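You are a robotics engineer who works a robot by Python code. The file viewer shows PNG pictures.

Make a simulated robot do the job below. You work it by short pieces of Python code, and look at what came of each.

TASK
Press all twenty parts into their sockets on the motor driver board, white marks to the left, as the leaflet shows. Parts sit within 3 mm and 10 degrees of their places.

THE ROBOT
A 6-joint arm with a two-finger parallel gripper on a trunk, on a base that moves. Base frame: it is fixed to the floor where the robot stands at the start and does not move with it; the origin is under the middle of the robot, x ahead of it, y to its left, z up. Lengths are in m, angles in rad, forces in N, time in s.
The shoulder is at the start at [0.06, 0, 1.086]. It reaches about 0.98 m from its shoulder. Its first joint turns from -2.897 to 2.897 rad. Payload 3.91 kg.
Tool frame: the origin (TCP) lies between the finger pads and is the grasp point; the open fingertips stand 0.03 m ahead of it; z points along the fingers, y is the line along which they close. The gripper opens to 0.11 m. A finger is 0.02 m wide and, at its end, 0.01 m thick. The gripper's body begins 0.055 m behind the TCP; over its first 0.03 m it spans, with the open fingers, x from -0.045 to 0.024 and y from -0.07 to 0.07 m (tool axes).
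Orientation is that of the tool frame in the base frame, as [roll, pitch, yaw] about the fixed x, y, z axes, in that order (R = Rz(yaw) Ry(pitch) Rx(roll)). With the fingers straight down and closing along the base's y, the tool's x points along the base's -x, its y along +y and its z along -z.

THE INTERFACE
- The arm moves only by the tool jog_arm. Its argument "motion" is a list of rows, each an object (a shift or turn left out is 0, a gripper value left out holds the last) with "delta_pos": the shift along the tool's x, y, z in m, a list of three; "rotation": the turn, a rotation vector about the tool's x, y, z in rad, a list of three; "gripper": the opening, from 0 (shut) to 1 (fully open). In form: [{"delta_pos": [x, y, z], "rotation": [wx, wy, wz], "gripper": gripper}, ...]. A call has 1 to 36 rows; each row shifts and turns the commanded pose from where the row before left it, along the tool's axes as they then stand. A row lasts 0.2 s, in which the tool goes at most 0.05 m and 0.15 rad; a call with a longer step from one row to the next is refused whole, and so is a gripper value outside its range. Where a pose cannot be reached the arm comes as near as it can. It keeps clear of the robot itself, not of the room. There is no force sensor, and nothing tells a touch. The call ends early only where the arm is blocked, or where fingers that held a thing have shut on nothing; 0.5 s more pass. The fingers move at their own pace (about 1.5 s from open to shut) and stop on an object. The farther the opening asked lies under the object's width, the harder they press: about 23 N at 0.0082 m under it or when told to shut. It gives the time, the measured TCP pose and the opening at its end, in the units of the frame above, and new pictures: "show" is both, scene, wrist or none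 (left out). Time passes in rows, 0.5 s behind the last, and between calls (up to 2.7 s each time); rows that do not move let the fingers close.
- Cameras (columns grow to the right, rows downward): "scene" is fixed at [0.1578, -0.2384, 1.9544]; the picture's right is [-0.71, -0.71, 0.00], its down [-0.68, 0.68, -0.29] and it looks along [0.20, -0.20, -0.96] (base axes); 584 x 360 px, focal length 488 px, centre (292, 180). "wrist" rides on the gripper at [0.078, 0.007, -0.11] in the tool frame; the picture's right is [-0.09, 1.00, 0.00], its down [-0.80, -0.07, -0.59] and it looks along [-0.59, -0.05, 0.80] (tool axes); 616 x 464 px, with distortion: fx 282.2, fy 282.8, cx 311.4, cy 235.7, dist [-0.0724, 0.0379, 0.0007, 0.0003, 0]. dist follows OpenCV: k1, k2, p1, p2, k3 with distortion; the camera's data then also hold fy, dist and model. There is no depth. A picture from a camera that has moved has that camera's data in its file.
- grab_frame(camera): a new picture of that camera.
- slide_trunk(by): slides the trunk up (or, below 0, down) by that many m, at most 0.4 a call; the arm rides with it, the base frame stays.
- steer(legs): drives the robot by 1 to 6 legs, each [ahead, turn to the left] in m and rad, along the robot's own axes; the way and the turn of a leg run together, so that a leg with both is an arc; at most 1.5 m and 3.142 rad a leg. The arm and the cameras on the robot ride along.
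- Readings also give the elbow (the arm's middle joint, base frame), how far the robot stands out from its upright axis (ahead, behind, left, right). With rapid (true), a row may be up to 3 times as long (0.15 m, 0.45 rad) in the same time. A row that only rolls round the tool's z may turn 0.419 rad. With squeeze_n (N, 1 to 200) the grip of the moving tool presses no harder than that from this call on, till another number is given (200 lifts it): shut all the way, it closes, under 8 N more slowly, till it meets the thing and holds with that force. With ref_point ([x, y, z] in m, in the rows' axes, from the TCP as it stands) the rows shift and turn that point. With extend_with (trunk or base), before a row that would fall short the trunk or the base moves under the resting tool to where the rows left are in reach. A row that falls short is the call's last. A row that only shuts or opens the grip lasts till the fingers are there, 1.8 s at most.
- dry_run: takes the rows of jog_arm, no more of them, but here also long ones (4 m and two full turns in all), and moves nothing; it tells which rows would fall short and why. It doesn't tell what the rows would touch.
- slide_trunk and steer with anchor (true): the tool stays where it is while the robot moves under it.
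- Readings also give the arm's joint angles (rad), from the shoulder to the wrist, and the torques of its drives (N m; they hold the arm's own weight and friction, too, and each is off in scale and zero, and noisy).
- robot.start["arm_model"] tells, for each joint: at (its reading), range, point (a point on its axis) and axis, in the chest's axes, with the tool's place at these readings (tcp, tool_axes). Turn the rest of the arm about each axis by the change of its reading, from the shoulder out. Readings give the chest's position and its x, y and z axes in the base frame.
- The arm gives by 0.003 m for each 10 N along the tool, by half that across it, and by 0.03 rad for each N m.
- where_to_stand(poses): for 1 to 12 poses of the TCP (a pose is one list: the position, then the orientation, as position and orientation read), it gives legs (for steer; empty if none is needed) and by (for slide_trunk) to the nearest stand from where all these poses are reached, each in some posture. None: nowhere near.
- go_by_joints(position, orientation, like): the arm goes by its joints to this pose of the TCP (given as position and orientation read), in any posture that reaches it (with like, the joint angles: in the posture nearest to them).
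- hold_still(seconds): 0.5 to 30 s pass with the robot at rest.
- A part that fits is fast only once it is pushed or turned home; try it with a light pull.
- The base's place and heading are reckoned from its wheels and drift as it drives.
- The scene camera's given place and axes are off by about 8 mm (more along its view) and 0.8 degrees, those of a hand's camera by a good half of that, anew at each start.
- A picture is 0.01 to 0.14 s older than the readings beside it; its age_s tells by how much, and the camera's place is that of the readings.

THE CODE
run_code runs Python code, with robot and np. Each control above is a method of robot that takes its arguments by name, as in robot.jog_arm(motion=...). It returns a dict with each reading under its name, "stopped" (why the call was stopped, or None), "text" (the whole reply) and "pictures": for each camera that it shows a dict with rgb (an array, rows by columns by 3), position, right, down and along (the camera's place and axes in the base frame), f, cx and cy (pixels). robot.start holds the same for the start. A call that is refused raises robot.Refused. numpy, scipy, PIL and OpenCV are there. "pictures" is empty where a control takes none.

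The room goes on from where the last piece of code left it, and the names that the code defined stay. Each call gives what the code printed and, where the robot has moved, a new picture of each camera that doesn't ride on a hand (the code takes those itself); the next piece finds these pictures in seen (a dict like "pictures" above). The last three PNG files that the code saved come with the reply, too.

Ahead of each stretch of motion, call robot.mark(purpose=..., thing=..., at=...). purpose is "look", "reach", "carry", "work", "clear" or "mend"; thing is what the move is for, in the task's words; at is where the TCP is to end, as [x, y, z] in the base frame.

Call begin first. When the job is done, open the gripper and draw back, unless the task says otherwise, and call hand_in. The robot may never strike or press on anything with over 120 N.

Request:
begin()

```text
The code runs in /workdir/runs/start0.
time: 0.0
position: [0.4611, 0.1799, 1.0564]
orientation: [3.141, -0.001, -3.141]
opening: 0.1101
joint angles: [-0.424, 0.232, 0.0, 2.025, 0.0, 0.885, 0.424]
joint torques: [0.7, -14.22, 0.67, -6.88, -0.06, -0.02, -0.01]
elbow: [0.1775, 0.0527, 1.4685]
trunk travel left (down, up): [-0.511, 0.099]
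robot x, y, heading: [0.0021, 0.0055, 0.001]
stands out: [0.517, 0.26, 0.263, 0.263]
chest position: [0.0003, 0.0001, 1.0861]
chest axes: [[1.0, -0.0001, -0.0001], [0.0001, 1.0, 0.0], [0.0001, 0.0, 1.0]]
at 0 s; pictures: scene
```

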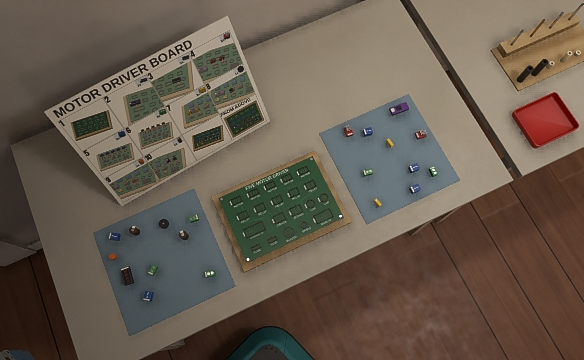

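```python
import pprint, cv2, os
from PIL import Image
for k,v in robot.start.items():
    if k!='pictures': print(k, v)
print({k:{a:(b if a!='rgb' else b.shape) for a,b in v.items()} for k,v in robot.start['pictures'].items()})
w=robot.grab_frame(camera='wrist')
print(w['text'])
p=w['pictures']['wrist']
print({a:(b if a!='rgb' else b.shape) for a,b in p.items()})
Image.fromarray(p['rgb']).save('w0.png')
s=robot.start['pictures']['scene']
Image.fromarray(s['rgb']).resize((584*3,360*3),Image.LANCZOS).save('s0.png')
print(os.listdir('.'))
```

```text
stopped None
text time: 0.0
position: [0.4611, 0.1799, 1.0564]
orientation: [3.141, -0.001, -3.141]
opening: 0.1101
joint angles: [-0.424, 0.232, 0.0, 2.025, 0.0, 0.885, 0.424]
joint torques: [0.7, -14.22, 0.67, -6.88, -0.06, -0.02, -0.01]
elbow: [0.1775, 0.0527, 1.4685]
trunk travel left (down, up): [-0.511, 0.099]
robot x, y, heading: [0.0021, 0.0055, 0.001]
stands out: [0.517, 0.26, 0.263, 0.263]
chest position: [0.0003, 0.0001, 1.0861]
chest axes: [[1.0, -0.0001, -0.0001], [0.0001, 1.0, 0.0], [0.0001, 0.0, 1.0]]
time 0.0
position [0.4611, 0.1799, 1.0564]
orientation [3.141, -0.001, -3.141]
opening 0.1101
joint angles [-0.424, 0.232, 0.0, 2.025, 0.0, 0.885, 0.424]
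joint torques [0.7, -14.22, 0.67, -6.88, -0.06, -0.02, -0.01]
elbow [0.1775, 0.0527, 1.4685]
trunk travel left (down, up) [-0.511, 0.099]
robot x, y, heading [0.0021, 0.0055, 0.001]
stands out [0.517, 0.26, 0.263, 0.263]
chest position [0.0003, 0.0001, 1.0861]
chest axes [[1.0, -0.0001, -0.0001], [0.0001, 1.0, 0.0], [0.0001, 0.0, 1.0]]
arm_model {'at': [-0.42377, 0.2323, 0.0, 2.02423, 0.0, 0.88506, 0.42377], 'range': [[-2.86234, 2.86234], [-1.46608, 2.05949], [0.0, 0.0], [0.03491, 2.56563], [-2.86234, 2.86234], [-2.00713, 2.00713], [-3.00197, 3.00197]], 'point': [[0.0599, 0.0, -0.1598], [0.0599, 0.0, 0.0002], [0.0851, 0.0113, 0.1169], [0.1773, 0.0529, 0.3807], [0.2827, 0.1005, 0.335], [0.4602, 0.1805, 0.1757], [0.4602, 0.1805, 0.1057]], 'axis': [[0.0001, 0.0, -1.0], [-0.4112, 0.9115, 0.0], [0.0, 0.0, 0.0], [-0.4112, 0.9115, 0.0], [0.7056, 0.3183, -0.6331], [-0.4113, 0.9115, 0.0], [0.0001, 0.0, -1.0]], 'slides': [False, False, False, False, False, False, False], 'tcp': [0.4602, 0.1805, -0.0293], 'tool_axes': [[-1.0, -0.0001, -0.0001], [-0.0001, 1.0, 0.0], [0.0001, 0.0, -1.0]]}
{'scene': {'position': array([ 0.1578, -0.2384,  1.9544]), 'right': array([-0.7062, -0.708 ,  0.    ]), 'down': array([-0.678 ,  0.6763, -0.2881]), 'along': array([ 0.204 , -0.2035, -0.9576]), 'f': 488.0, 'cx': 292.0, 'cy': 180.0, 'age_s': 0.13, 'rgb': (360, 584, 3)}, 'wrist': {'position': array([0.3833, 0.1871, 1.1678]), 'right': array([ 8.87e-02,  9.96e-01, -7.00e-04]), 'down': array([ 0.8005, -0.0709,  0.5951]), 'along': array([ 0.5927, -0.0534, -0.8037]), 'f': 282.2, 'cx': 311.4, 'cy': 235.7, 'fy': 282.8, 'dist': array([-0.0724,  0.0379,  0.0007,  0.0003,  0.    ]), 'model': 'radial', 'age_s': 0.12, 'rgb': (464, 616, 3)}}
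taken
{'position': array([0.3833, 0.1871, 1.1678]), 'right': array([ 8.87e-02,  9.96e-01, -7.00e-04]), 'down': array([ 0.8005, -0.0709,  0.5951]), 'along': array([ 0.5927, -0.0534, -0.8037]), 'f': 282.2, 'cx': 311.4, 'cy': 235.7, 'fy': 282.8, 'dist': array([-0.0724,  0.0379,  0.0007,  0.0003,  0.    ]), 'model': 'radial', 'age_s': 0.12, 'rgb': (464, 616, 3)}
['now.json', '.link', 's0.png', '.new', '.mark', '.shown', 'printed.txt', 'w0.png', 'pics']
at 0 s; pictures: w0.png, s0.png
```

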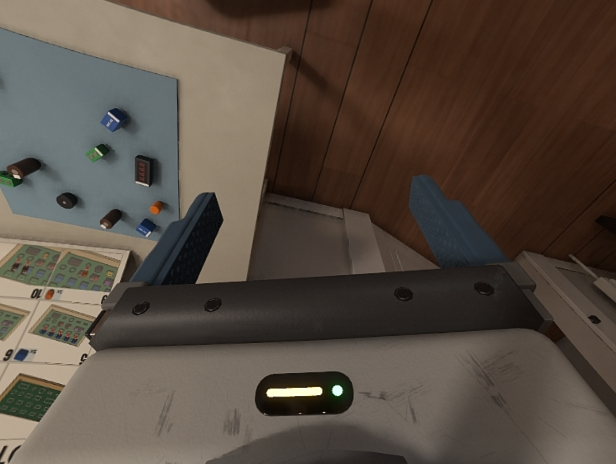

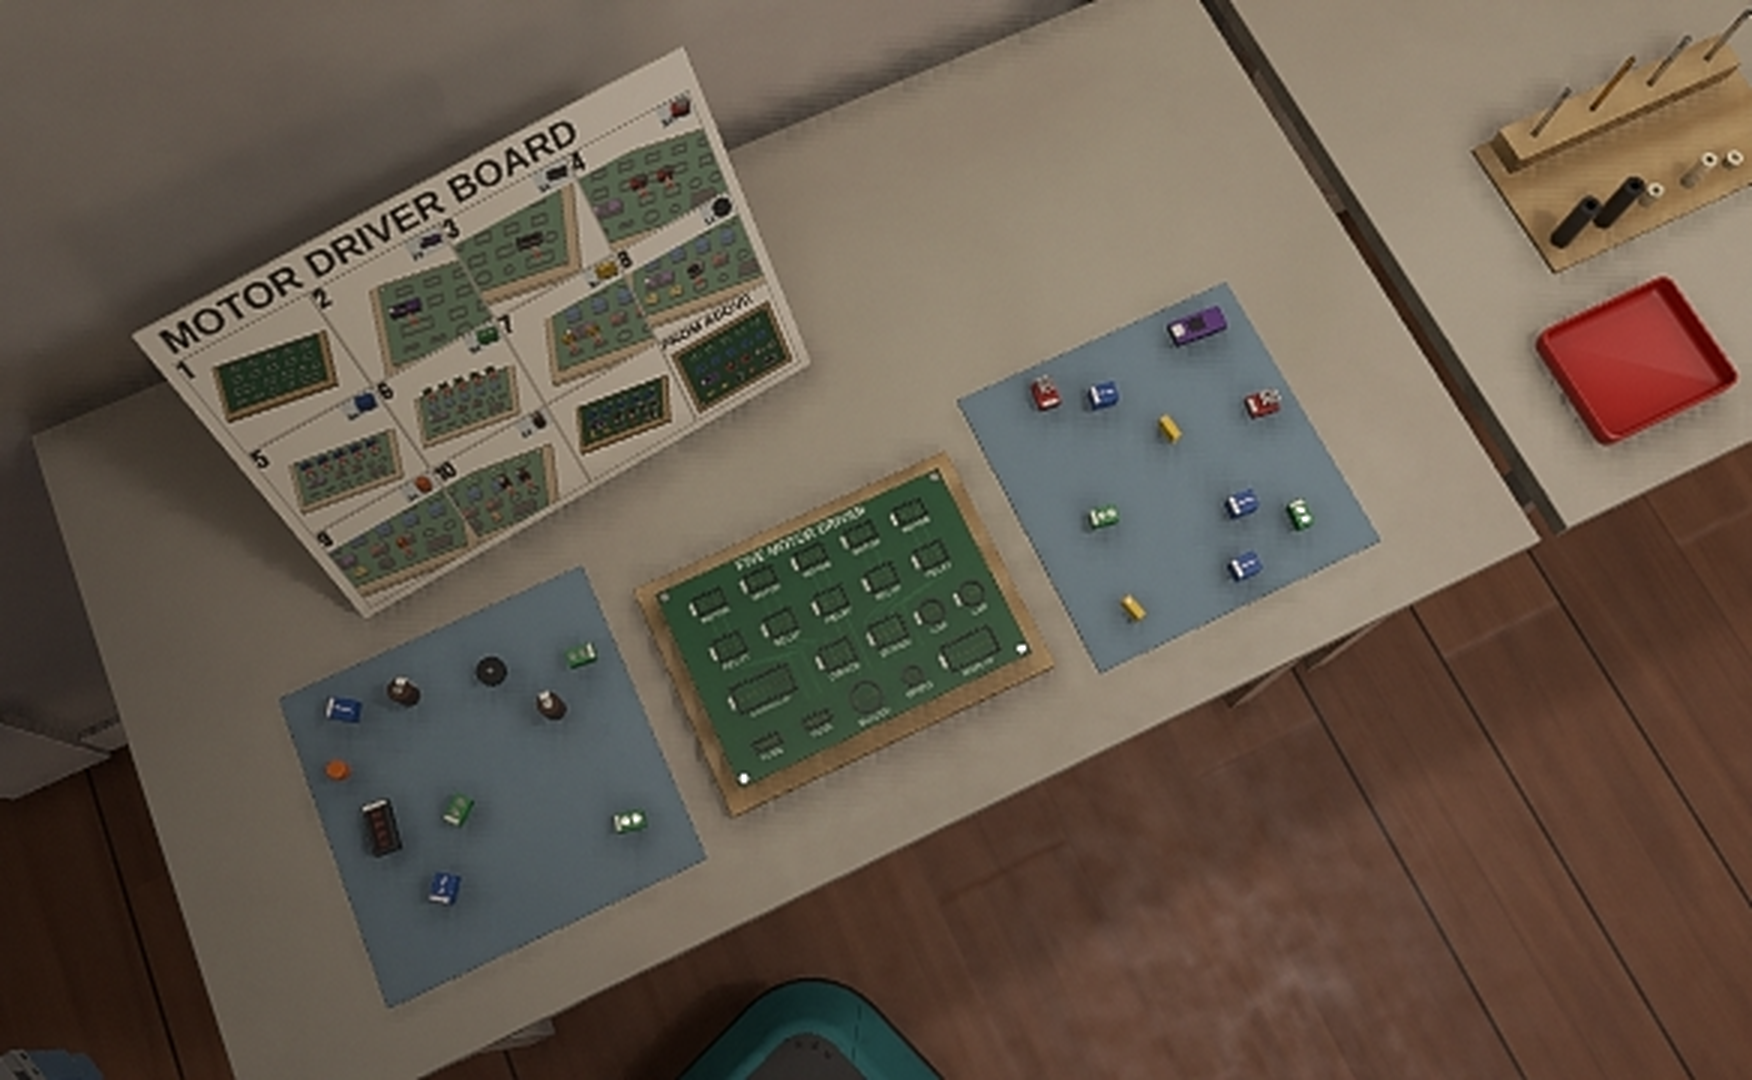

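```python
from scipy.spatial.transform import Rotation as Rot
from scipy.optimize import least_squares
np.set_printoptions(precision=4,suppress=True,linewidth=160)
def camR(p): return np.stack([p['right'],p['down'],p['along']],1)
def Kof(p): return np.array([[p['f'],0,p['cx']],[0,p.get('fy',p['f']),p['cy']],[0,0,1.]])
def Dof(p): return np.array(p.get('dist',np.zeros(5)),float)
def ray(p,uv):
    uv=np.array(uv,float).reshape(-1,1,2)
    n=cv2.undistortPointsIter(uv,Kof(p),Dof(p),None,None,(3,100,1e-9)).reshape(-1,2)
    d=np.c_[n,np.ones(len(n))]@camR(p).T
    return d/np.linalg.norm(d,axis=1,keepdims=True)
def onz(p,uv,z):
    d=ray(p,uv); o=np.array(p['position'])
    return o+d*((z-o[2])/d[:,2])[:,None]
def proj(p,X):
    X=np.array(X,float).reshape(-1,3)
    c=(X-np.array(p['position']))@np.linalg.inv(camR(p)).T
    x=c[:,0]/c[:,2];y=c[:,1]/c[:,2];r2=x*x+y*y
    k1,k2,p1,p2,k3=Dof(p)
    rad=1+k1*r2+k2*r2*r2+k3*r2**3
    xd=x*rad+2*p1*x*y+p2*(r2+2*x*x); yd=y*rad+p1*(r2+2*y*y)+2*p2*x*y
    K=Kof(p)
    return np.c_[K[0,0]*xd+K[0,2],K[1,1]*yd+K[1,2]]
def tri(obs):
    A=np.zeros((3,3));b=np.zeros(3)
    for p,uv in obs:
        d=ray(p,uv)[0];M=np.eye(3)-np.outer(d,d);A+=M;b+=M@np.array(p['position'])
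    X=np.linalg.solve(A,b)
    return X,[np.round(proj(p,X)[0]-uv,1) for p,uv in obs]
def avg(cam,n=8):
    ps=[robot.grab_frame(camera=cam)['pictures'][cam] for _ in range(n)]
    p=dict(ps[-1]); p['rgbf']=np.mean([q['rgb'].astype(np.float32) for q in ps],0); p['rgb']=np.clip(p['rgbf']+.5,0,255).astype(np.uint8)
    return p
def crop(p,box,s,name,grid=None,gain=1):
    im=p['rgb'] if isinstance(p,dict) else p
    x0,y0,x1,y1=box
    c=cv2.resize(im[y0:y1,x0:x1],None,fx=s,fy=s,interpolation=cv2.INTER_CUBIC)
    c=np.clip(c*float(gain),0,255).astype(np.uint8)
    if grid:
        for x in range(-(-x0//grid)*grid,x1,grid):
            X=int((x-x0+.5)*s); cv2.line(c,(X,0),(X,8),(255,255,0),1); cv2.putText(c,str(x),(X+2,20),0,.4,(255,255,0),1)
        for y in range(-(-y0//grid)*grid,y1,grid):
            Y=int((y-y0+.5)*s); cv2.line(c,(0,Y),(8,Y),(255,255,0),1); cv2.putText(c,str(y),(10,Y+4),0,.4,(255,255,0),1)
    Image.fromarray(c).save(name)
S0=avg('scene',16); W0=avg('wrist',8)
for a,b in [((444/3,888/3),(114,118)),((337/3,769/3),(156,208)),((491/3,671/3),(66,201)),((389/3,1007/3),(177,78)),((381/3,826/3),(144,171))]:
    print(tri([(S0,np.array(a)-.33),(W0,b)]))
crop(S0,(30,5,290,215),6,'a.png',gain=1.4)
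crop(W0,(0,60,220,464),4,'b.png')
print(robot.hold_still.__doc__)
```

```text
(array([ 0.4398, -0.055 ,  0.8216]), [array([-1. , -1.2]), array([-0.8, -3.1])])
(array([ 0.5649, -0.0541,  0.8242]), [array([-0.9, -0.6]), array([-0.6, -1.6])])
(array([ 0.5433, -0.1879,  0.817 ]), [array([-1.2, -1. ]), array([-1.1, -2.4])])
(array([0.4065, 0.0313, 0.8092]), [array([-1.1, -1.8]), array([-0.4, -4.6])])
(array([ 0.5096, -0.0499,  0.8194]), [array([-1. , -0.9]), array([-0.8, -2.3])])
None
at 0 s; pictures: a.png, b.png
```

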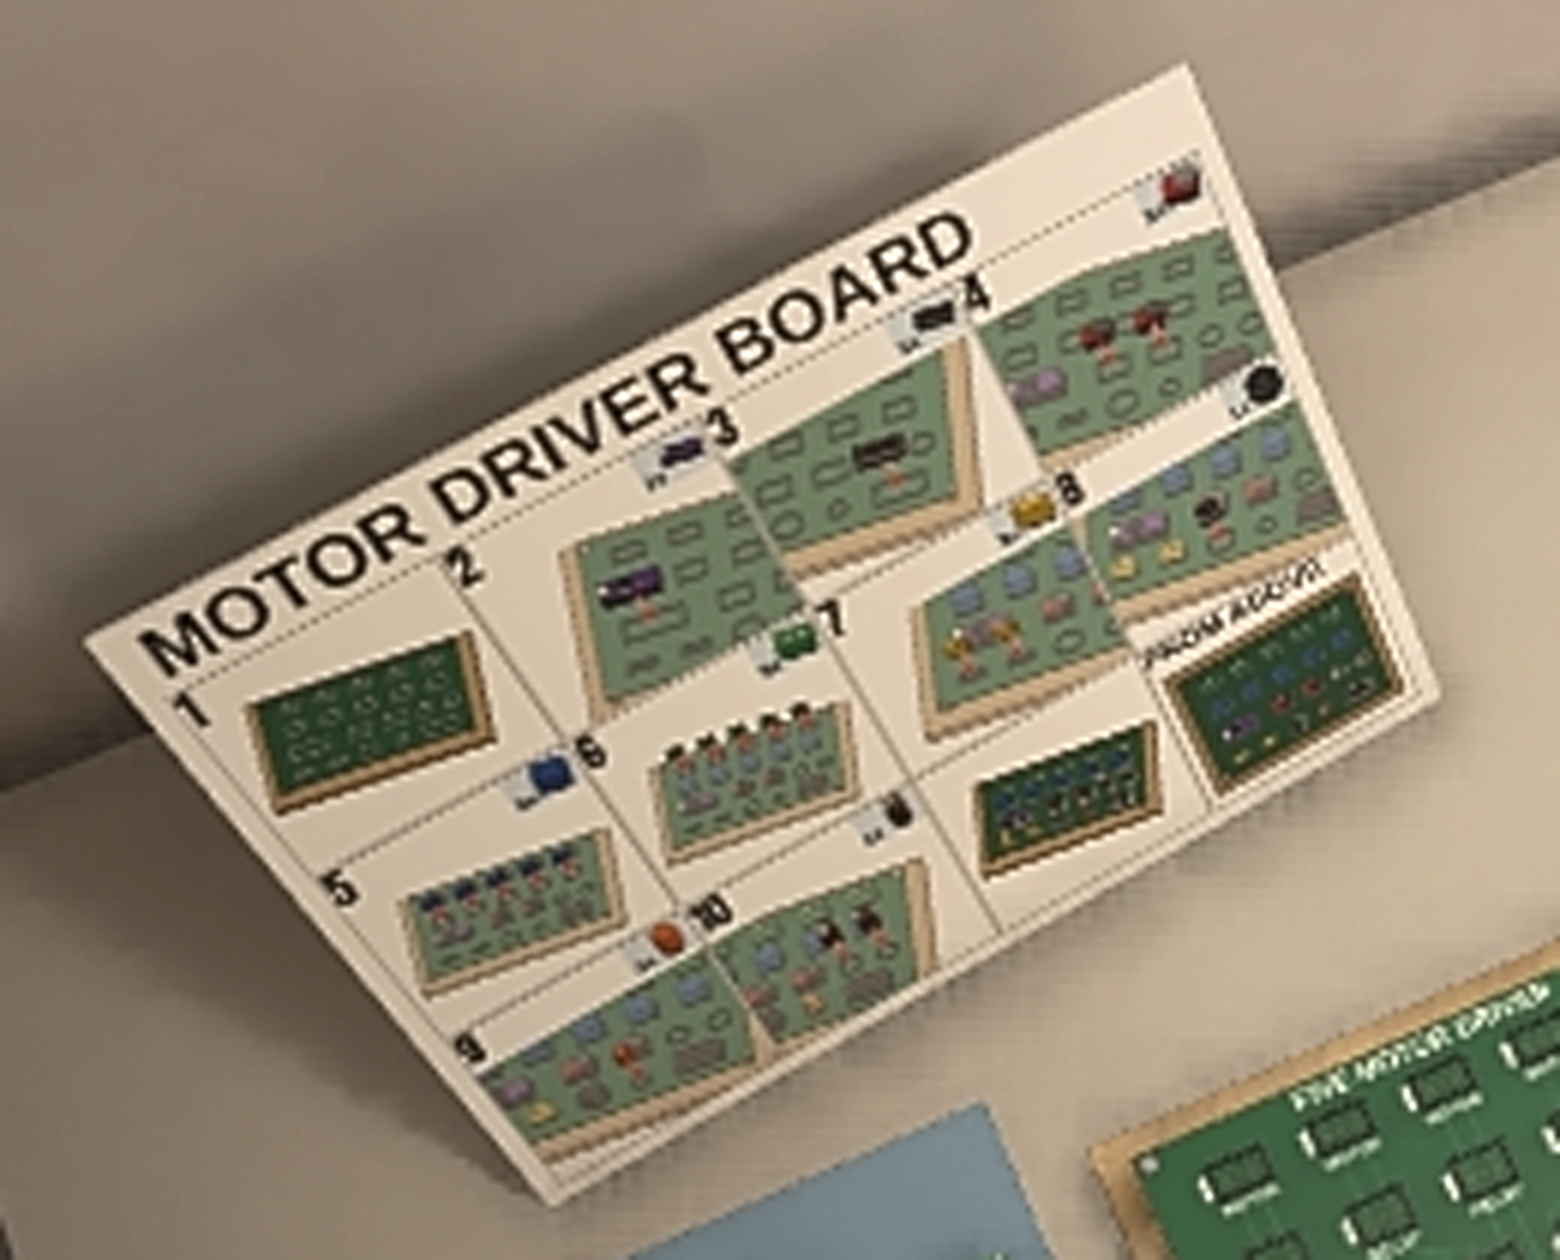

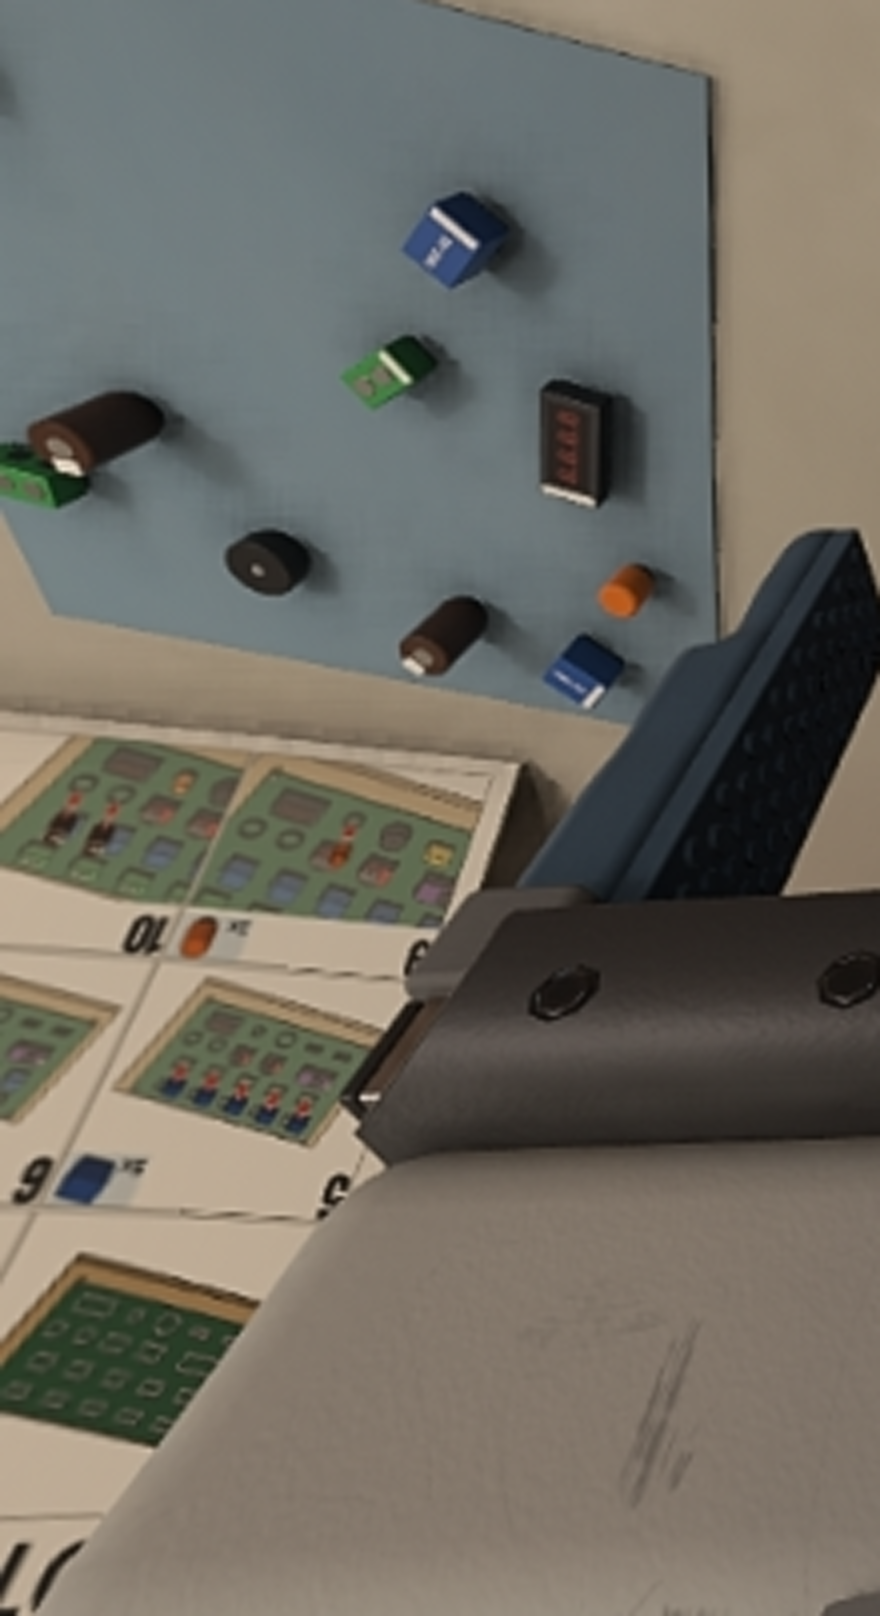

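```python
c=onz(S0,np.array([(637,590),(946,453),(1054,664),(735,815)])/3-.33,0.82);print(c)
print([np.linalg.norm(c[i]-c[(i+1)%4]) for i in range(4)])
u=(c[1]-c[0]+c[2]-c[3]);u/=np.linalg.norm(u);print(np.degrees(np.arctan2(u[1],u[0])))
B0=c.mean(0);thB=np.arctan2(u[1],u[0])
def ortho(p,cen,th,w,h,res,z=None):
    cen=np.array(cen,float).copy()
    if z is not None: cen=np.r_[cen[:2],z]
    u=np.array([np.cos(th),np.sin(th),0]);v=np.array([-np.sin(th),np.cos(th),0])
    nx=int(round(w/res));ny=int(round(h/res))
    a,b=np.meshgrid((np.arange(nx)-(nx-1)/2)*res,-(np.arange(ny)-(ny-1)/2)*res)
    X=cen+a[...,None]*u+b[...,None]*v
    m=proj(p,X).reshape(ny,nx,2).astype(np.float32)
    return cv2.remap(p['rgb'],m[...,0],m[...,1],cv2.INTER_CUBIC)
def save(im,n,g=1): Image.fromarray(np.clip(im*float(g),0,255).astype(np.uint8)).save(n)
save(ortho(S0,B0,thB,.32,.26,.00025),'a.png',1.4)
save(ortho(S0,B0-u*.29,thB,.32,.34,.0003),'b.png',1.6)
save(ortho(S0,B0+u*.29,thB,.32,.34,.0003),'c.png',1.4)
print(B0)
print(onz(S0,np.array([(1197,325),(1245,566),(1132,607),(1540,540),(420,1078),(368,617),(810,365)])/3-.33,0.81))
```

```text
[[ 0.5062 -0.3144  0.82  ]
 [ 0.4129 -0.5732  0.82  ]
 [ 0.229  -0.5068  0.82  ]
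 [ 0.3211 -0.2477  0.82  ]]
[np.float64(0.27511645916630767), np.float64(0.19552006862865565), np.float64(0.27498896359841773), np.float64(0.19678894737646352)]
-109.68973477910929
[ 0.3673 -0.4105  0.82  ]
[[ 0.345  -0.8112  0.81  ]
 [ 0.1755 -0.6782  0.81  ]
 [ 0.2172 -0.5878  0.81  ]
 [ 0.0199 -0.8655  0.81  ]
 [ 0.347   0.0474  0.81  ]
 [ 0.6453 -0.1469  0.81  ]
 [ 0.5519 -0.5514  0.81  ]]
at 0 s; pictures: a.png, b.png, c.png
```

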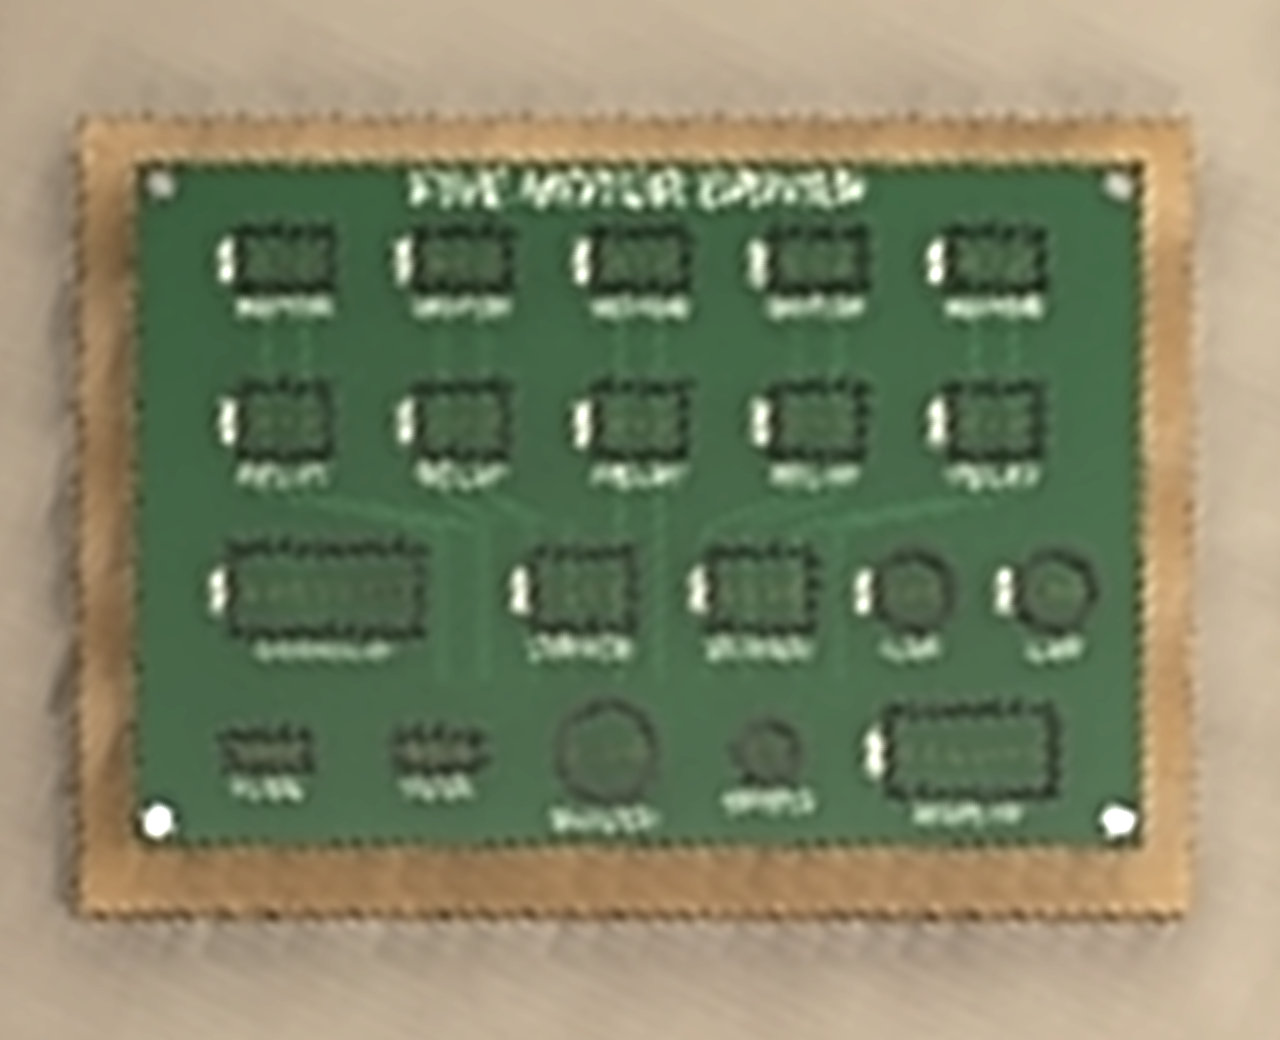

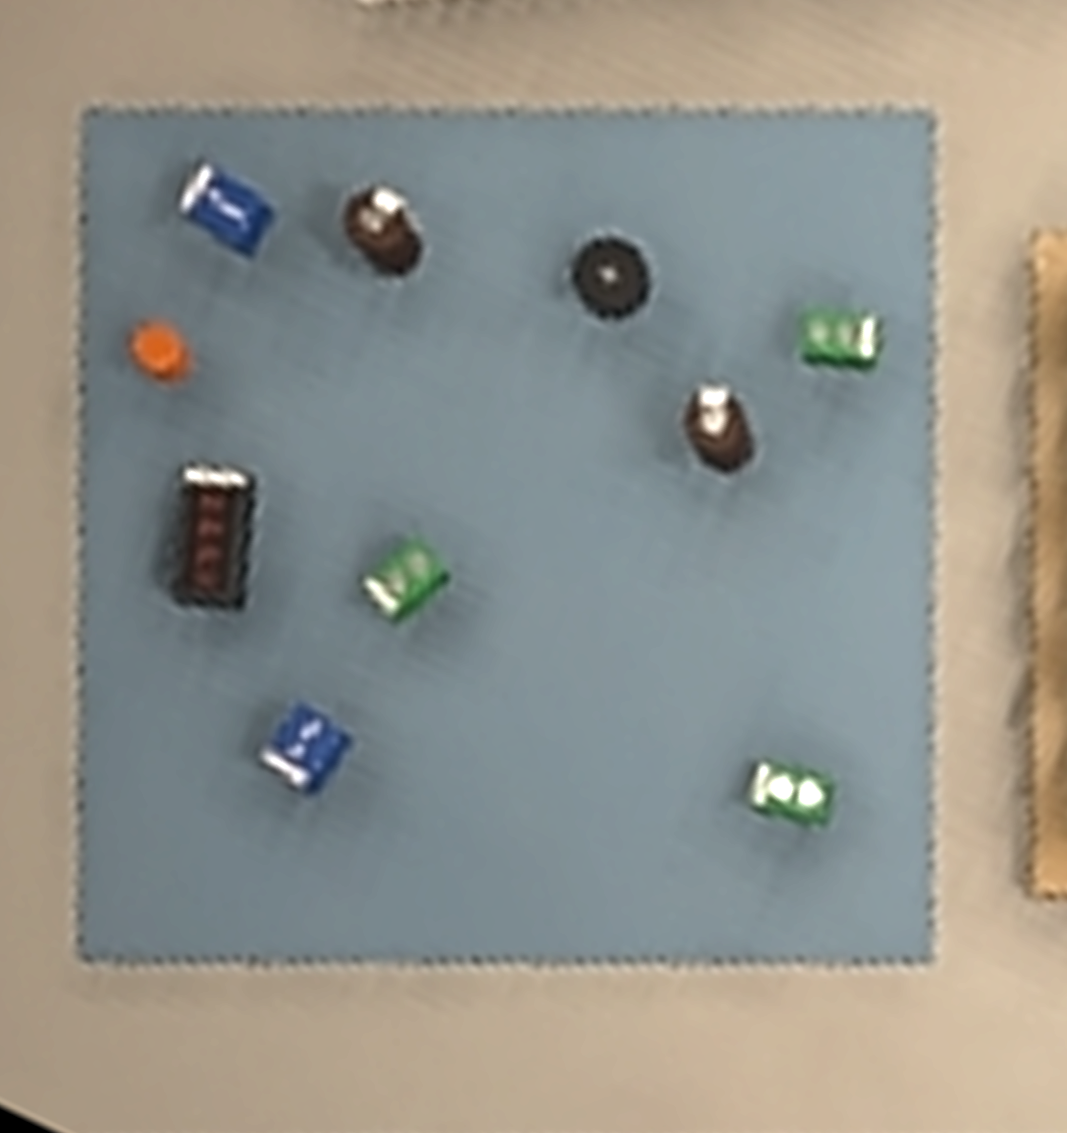

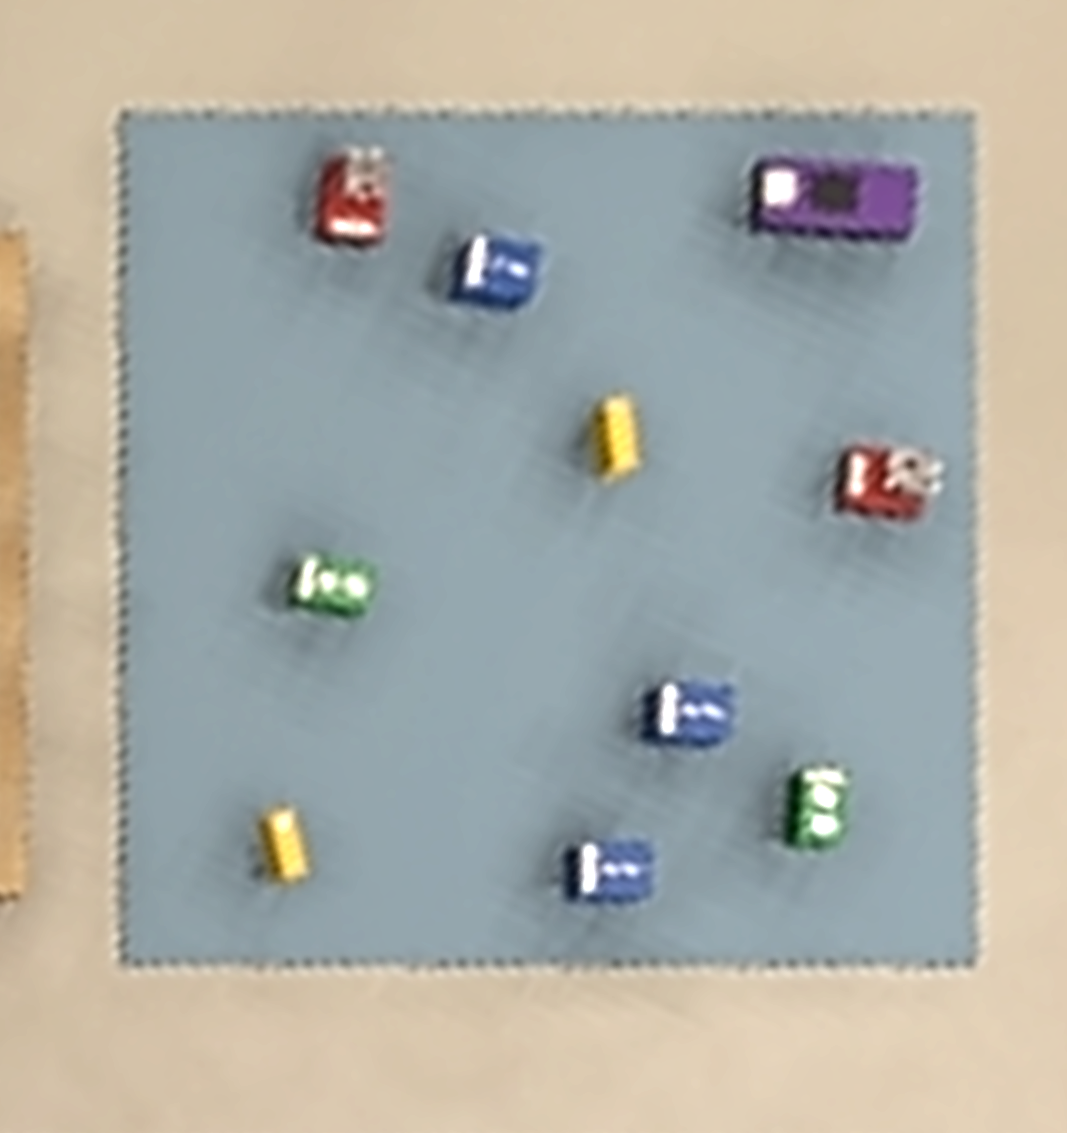

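```python
U=np.array([np.cos(thB),np.sin(thB),0]);V=np.array([-np.sin(thB),np.cos(thB),0]);Z=np.array([0,0,1.])
def T2B(u,v,z): return np.r_[(B0+u*U+v*V)[:2],z]
def B2T(X):
    X=np.array(X,float); return np.stack([(X-B0)@U,(X-B0)@V,X[...,2]],-1)
def Rtool(a):  # a: direction of the tool's x in the table frame, deg
    return Rot.from_euler('xyz',[np.pi,0,thB+np.radians(a)])
def pose(u,v,z,a): return list(map(float,np.r_[T2B(u,v,z),Rtool(a).as_euler('xyz')]))
ps=[pose(.38,.11,.84,180),pose(.38,.11,.95,180),pose(.4,.025,.84,180),pose(-.38,.105,.84,150),pose(-.4,.065,.84,180),pose(0,-.06,.85,180),pose(-.21,-.07,.84,180),pose(.215,-.085,.84,-90)]
print(robot.where_to_stand(poses=ps)['text'])
print(B2T([0,0,0]))
for z in (0.2,.3,.4): 
    q=onz(S0,[(270,326),(228,358),(313,358)],z);print(q,np.linalg.norm(q[0,:2]))
print('feet',B2T(onz(S0,np.array([(550,1035),(470,1050),(1230,700),(1310,668),(1370,628)])/3,0.0)))
print(B2T(onz(W0,[(290,50),(268,180)],0.0)))
print('table',B2T(onz(S0,np.array([(1540,540),(420,1078),(33,437),(368,617),(810,365)])/3,0.805)))
for z in (1.0,1.05,1.1): print('leaf top',B2T(onz(S0,np.array([(133,335),(684,47)])/3,z)))
crop(S0,(100,180,500,360),4,'a.png',gain=2)
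crop(W0,(90,150,570,360),3,'b.png',grid=20,gain=1.5)
```

```text
legs: [[0.0, -1.571], [0.225, 0.0], [0.0, 1.571]]
by: 0.0
[-0.2628 -0.4841  0.    ]
[[ 0.2133 -0.1867  0.2   ]
 [ 0.2392 -0.0138  0.2   ]
 [ 0.0361 -0.2174  0.2   ]] 0.2834388341374789
[[ 0.2101 -0.1897  0.3   ]
 [ 0.2346 -0.0266  0.3   ]
 [ 0.0431 -0.2186  0.3   ]] 0.2830341711535252
[[ 0.2069 -0.1926  0.4   ]
 [ 0.2299 -0.0394  0.4   ]
 [ 0.05   -0.2198  0.4   ]] 0.2826949857599084
feet [[-0.4927 -0.1391  0.    ]
 [-0.5907 -0.1128 -0.    ]
 [ 0.4953 -0.131   0.    ]
 [ 0.6151 -0.1389  0.    ]
 [ 0.7175 -0.1255  0.    ]]
[[-0.507  -0.1175  0.    ]
 [-0.517   0.3981  0.    ]]
table [[ 0.5484 -0.1745  0.805 ]
 [-0.4253 -0.1741  0.805 ]
 [-0.5443  0.4401  0.805 ]
 [-0.3425  0.1737  0.805 ]
 [ 0.0715  0.2221  0.805 ]]
leaf top [[-0.3818  0.3673  1.    ]
 [ 0.0657  0.4193  1.    ]]
leaf top [[-0.3666  0.3347  1.05  ]
 [ 0.0575  0.384   1.05  ]]
leaf top [[-0.3514  0.3021  1.1   ]
 [ 0.0493  0.3486  1.1   ]]
at 0 s; pictures: scene, a.png, b.png
```

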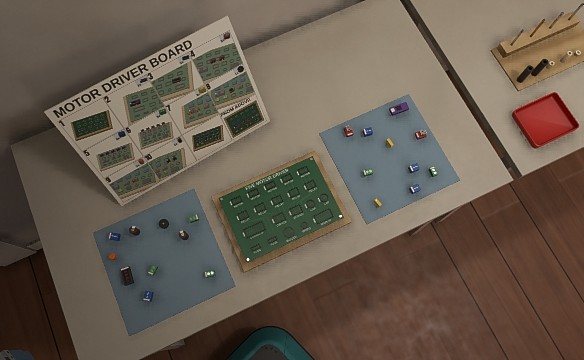

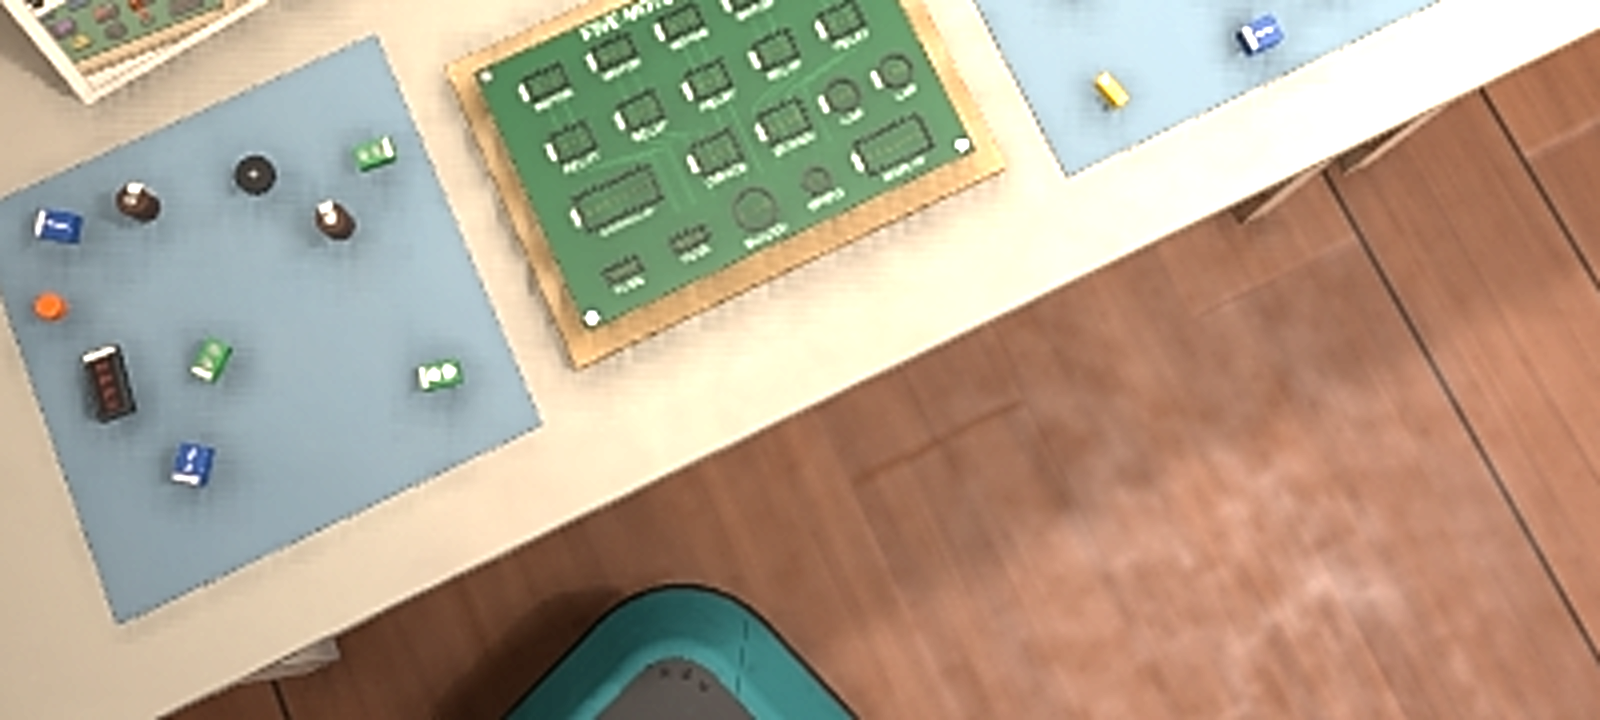

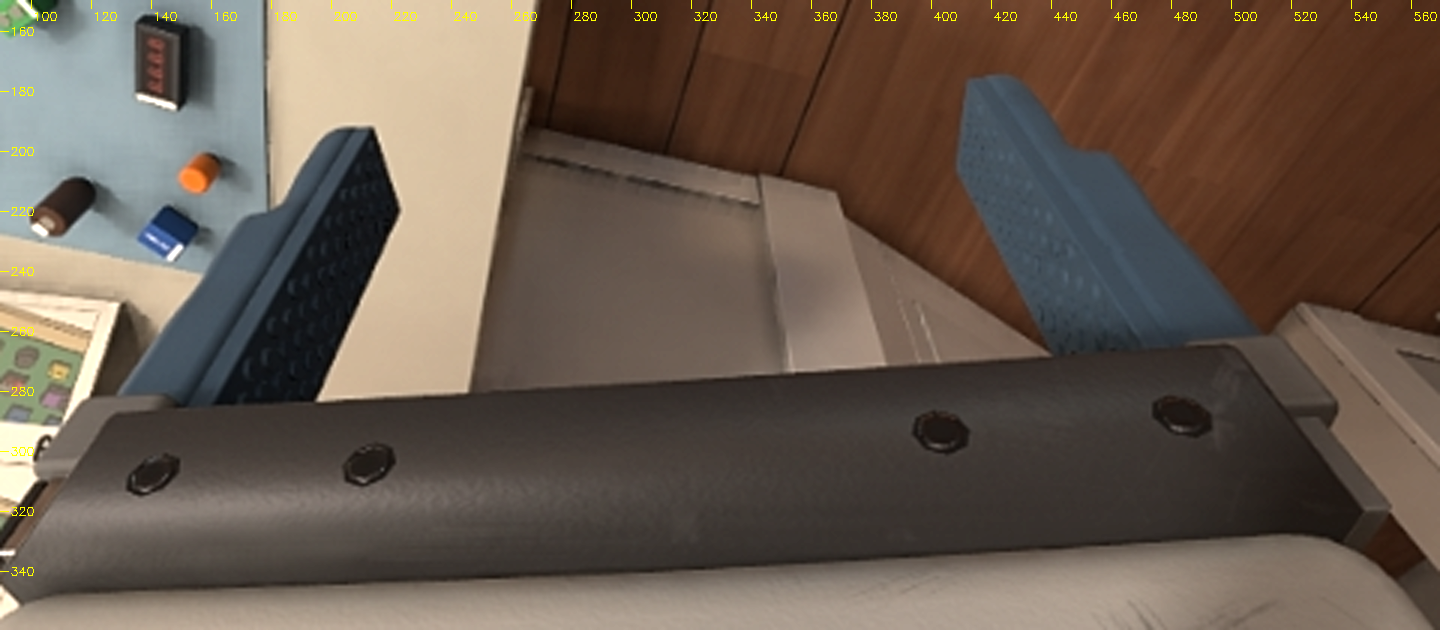

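```python
def Rof(r): return Rot.from_euler('xyz',r['orientation'])
def rows_from(p0,R0,poses):
    rows=[];p=np.array(p0,float);R=R0
    for q in poses:
        d={'delta_pos':[float(x) for x in R.inv().apply(q[0]-p)],'rotation':[float(x) for x in (R.inv()*q[1]).as_rotvec()]}
        if len(q)>2 and q[2] is not None: d['gripper']=float(q[2])
        rows.append(d);p=np.array(q[0],float);R=q[1]
    return rows
st=robot.start
def polar(b,r,z,da): 
    b=np.radians(b);return (np.array([.06+r*np.cos(b),r*np.sin(b),z]),Rot.from_euler('xyz',[np.pi,0,b+np.pi+np.radians(da)]))
ps=[polar(38,.65,.84,-40),polar(38,.65,.95,-40),polar(75,.34,.85,-90),polar(95,.36,.85,-100),polar(110,.45,.84,-130),polar(116,.64,.84,-130),polar(120,.5,.84,0),polar(120,.64,.95,90)]
print(robot.dry_run(motion=rows_from(st['position'],Rof(st),ps))['text'])
print(open('now.json').read()[:600])
```

```text
would fall short: row 6, 7, 8 (row 6: the arm would meet the robot's body; short by 0.099 m and 0.052 rad; no clear posture reaches the last pose from here; it does with the base -0.1 m ahead and 0.0 to the left; it does with the tool turned by [-0.262, 0.454, 0.0] rad about the base axes; with extend_with the robot looks for a place from which the rows are in reach)
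{"scene": "pics/028_scene"}
at 0 s; pictures: scene
```

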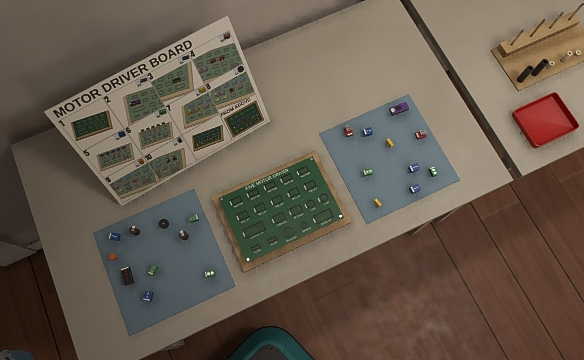

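```python
robot.mark(purpose='reach',thing='controller (purple part)',at=[float(x) for x in T2B(-.008,.027,1.056)])
r=robot.steer(legs=[[0,-1.83],[0.225,0],[0,1.10]])
print(r['text']);print(B2T(r['position']))
W1=avg('wrist',6);W1['r']=r
print({a:b for a,b in W1.items() if a not in('rgb','rgbf','r')})
crop(W1,(0,0,616,464),2,'a.png',grid=50)
```

```text
time: 9.9
position: [0.4183, -0.3756, 1.0563]
orientation: [-3.141, -0.002, 2.427]
opening: 0.1101
joint angles: [-0.424, 0.234, 0.0, 2.021, -0.002, 0.887, 0.426]
joint torques: [0.54, -14.74, -0.07, -6.61, -0.08, 0.0, 0.06]
elbow: [0.1211, -0.2858, 1.4656]
trunk travel left (down, up): [-0.511, 0.099]
robot x, y, heading: [-0.0482, -0.2121, -0.713]
stands out: [0.518, 0.26, 0.263, 0.263]
chest position: [-0.048, -0.2115, 1.0867]
chest axes: [[0.7557, -0.6549, -0.0004], [0.6549, 0.7557, -0.0001], [0.0003, -0.0002, 1.0]]
[-0.0501  0.0362  1.0563]
{'position': array([ 0.3644, -0.3198,  1.1676]), 'right': array([ 0.7176,  0.6964, -0.0036]), 'down': array([ 0.5625, -0.5766,  0.5925]), 'along': array([ 0.4106, -0.4272, -0.8055]), 'f': 282.2, 'cx': 311.4, 'cy': 235.7, 'fy': 282.8, 'dist': array([-0.0724,  0.0379,  0.0007,  0.0003,  0.    ]), 'model': 'radial', 'age_s': 0.124}
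at 10 s; pictures: scene, a.png
```

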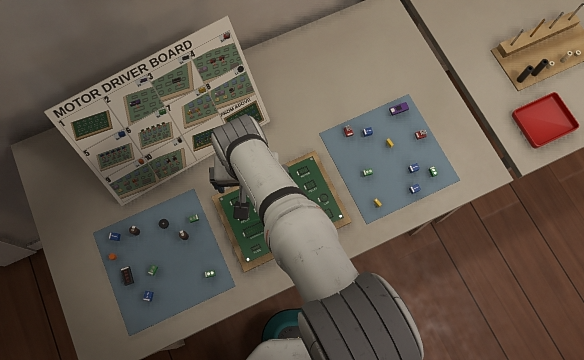

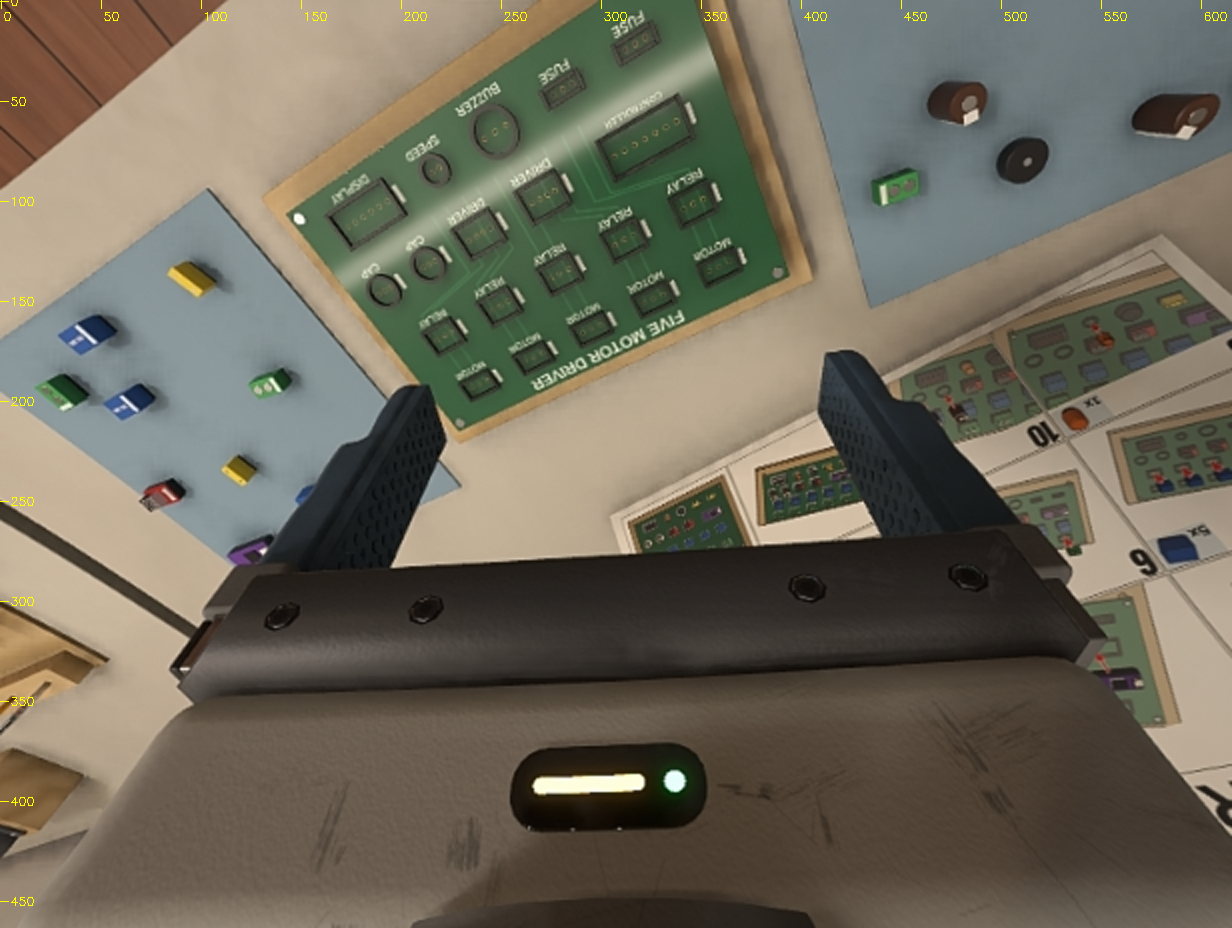

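```python
AM=robot.start['arm_model']
def fk_chest(q):
    p=np.array(AM['tcp']);R=Rot.from_matrix(np.array(AM['tool_axes']).T)
    for i in range(6,-1,-1):
        ax=np.array(AM['axis'][i]);n=np.linalg.norm(ax)
        if n<.5: continue
        Q=Rot.from_rotvec(ax/n*(q[i]-AM['at'][i]));c=np.array(AM['point'][i])
        p=c+Q.apply(p-c);R=Q*R
    return p,R
def fk(r):
    p,R=fk_chest(r['joint angles']);C=Rot.from_matrix(np.array(r['chest axes']).T)
    return np.array(r['chest position'])+C.apply(p),C*R
for rr,p in ((st,W0),(r,W1)):
    pf,Rf=fk(rr);print(pf-rr['position'],(Rf*Rof(rr).inv()).as_rotvec())
    print(Rof(rr).inv().apply(p['position']-rr['position']),Rot.from_matrix(Rof(rr).as_matrix().T@camR(p)).as_rotvec())
    print(Rf.inv().apply(p['position']-pf),Rot.from_matrix(Rf.as_matrix().T@camR(p)).as_rotvec())
crop(W1,(170,180,240,250),12,'a.png',grid=10,gain=1.5)
crop(W1,(395,165,465,235),12,'b.png',grid=10,gain=1.5)
crop(W1,(120,0,420,230),5,'c.png',grid=20,gain=1.3)
```

```text
[-0.0009  0.0006  0.0002] [-0.0008 -0.0006 -0.0006]
[ 0.0779  0.0073 -0.1113] [-0.4819 -0.529   1.5975]
[ 0.0769  0.0066 -0.1111] [-0.4821 -0.5277  1.5973]
[ 0.0005 -0.0013  0.0012] [-0.0021 -0.0008 -0.0001]
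[ 0.0775  0.0068 -0.1111] [-0.4796 -0.5271  1.5939]
[ 0.0785  0.0073 -0.1101] [-0.4788 -0.5247  1.5945]
at 10 s; pictures: a.png, b.png, c.png
```

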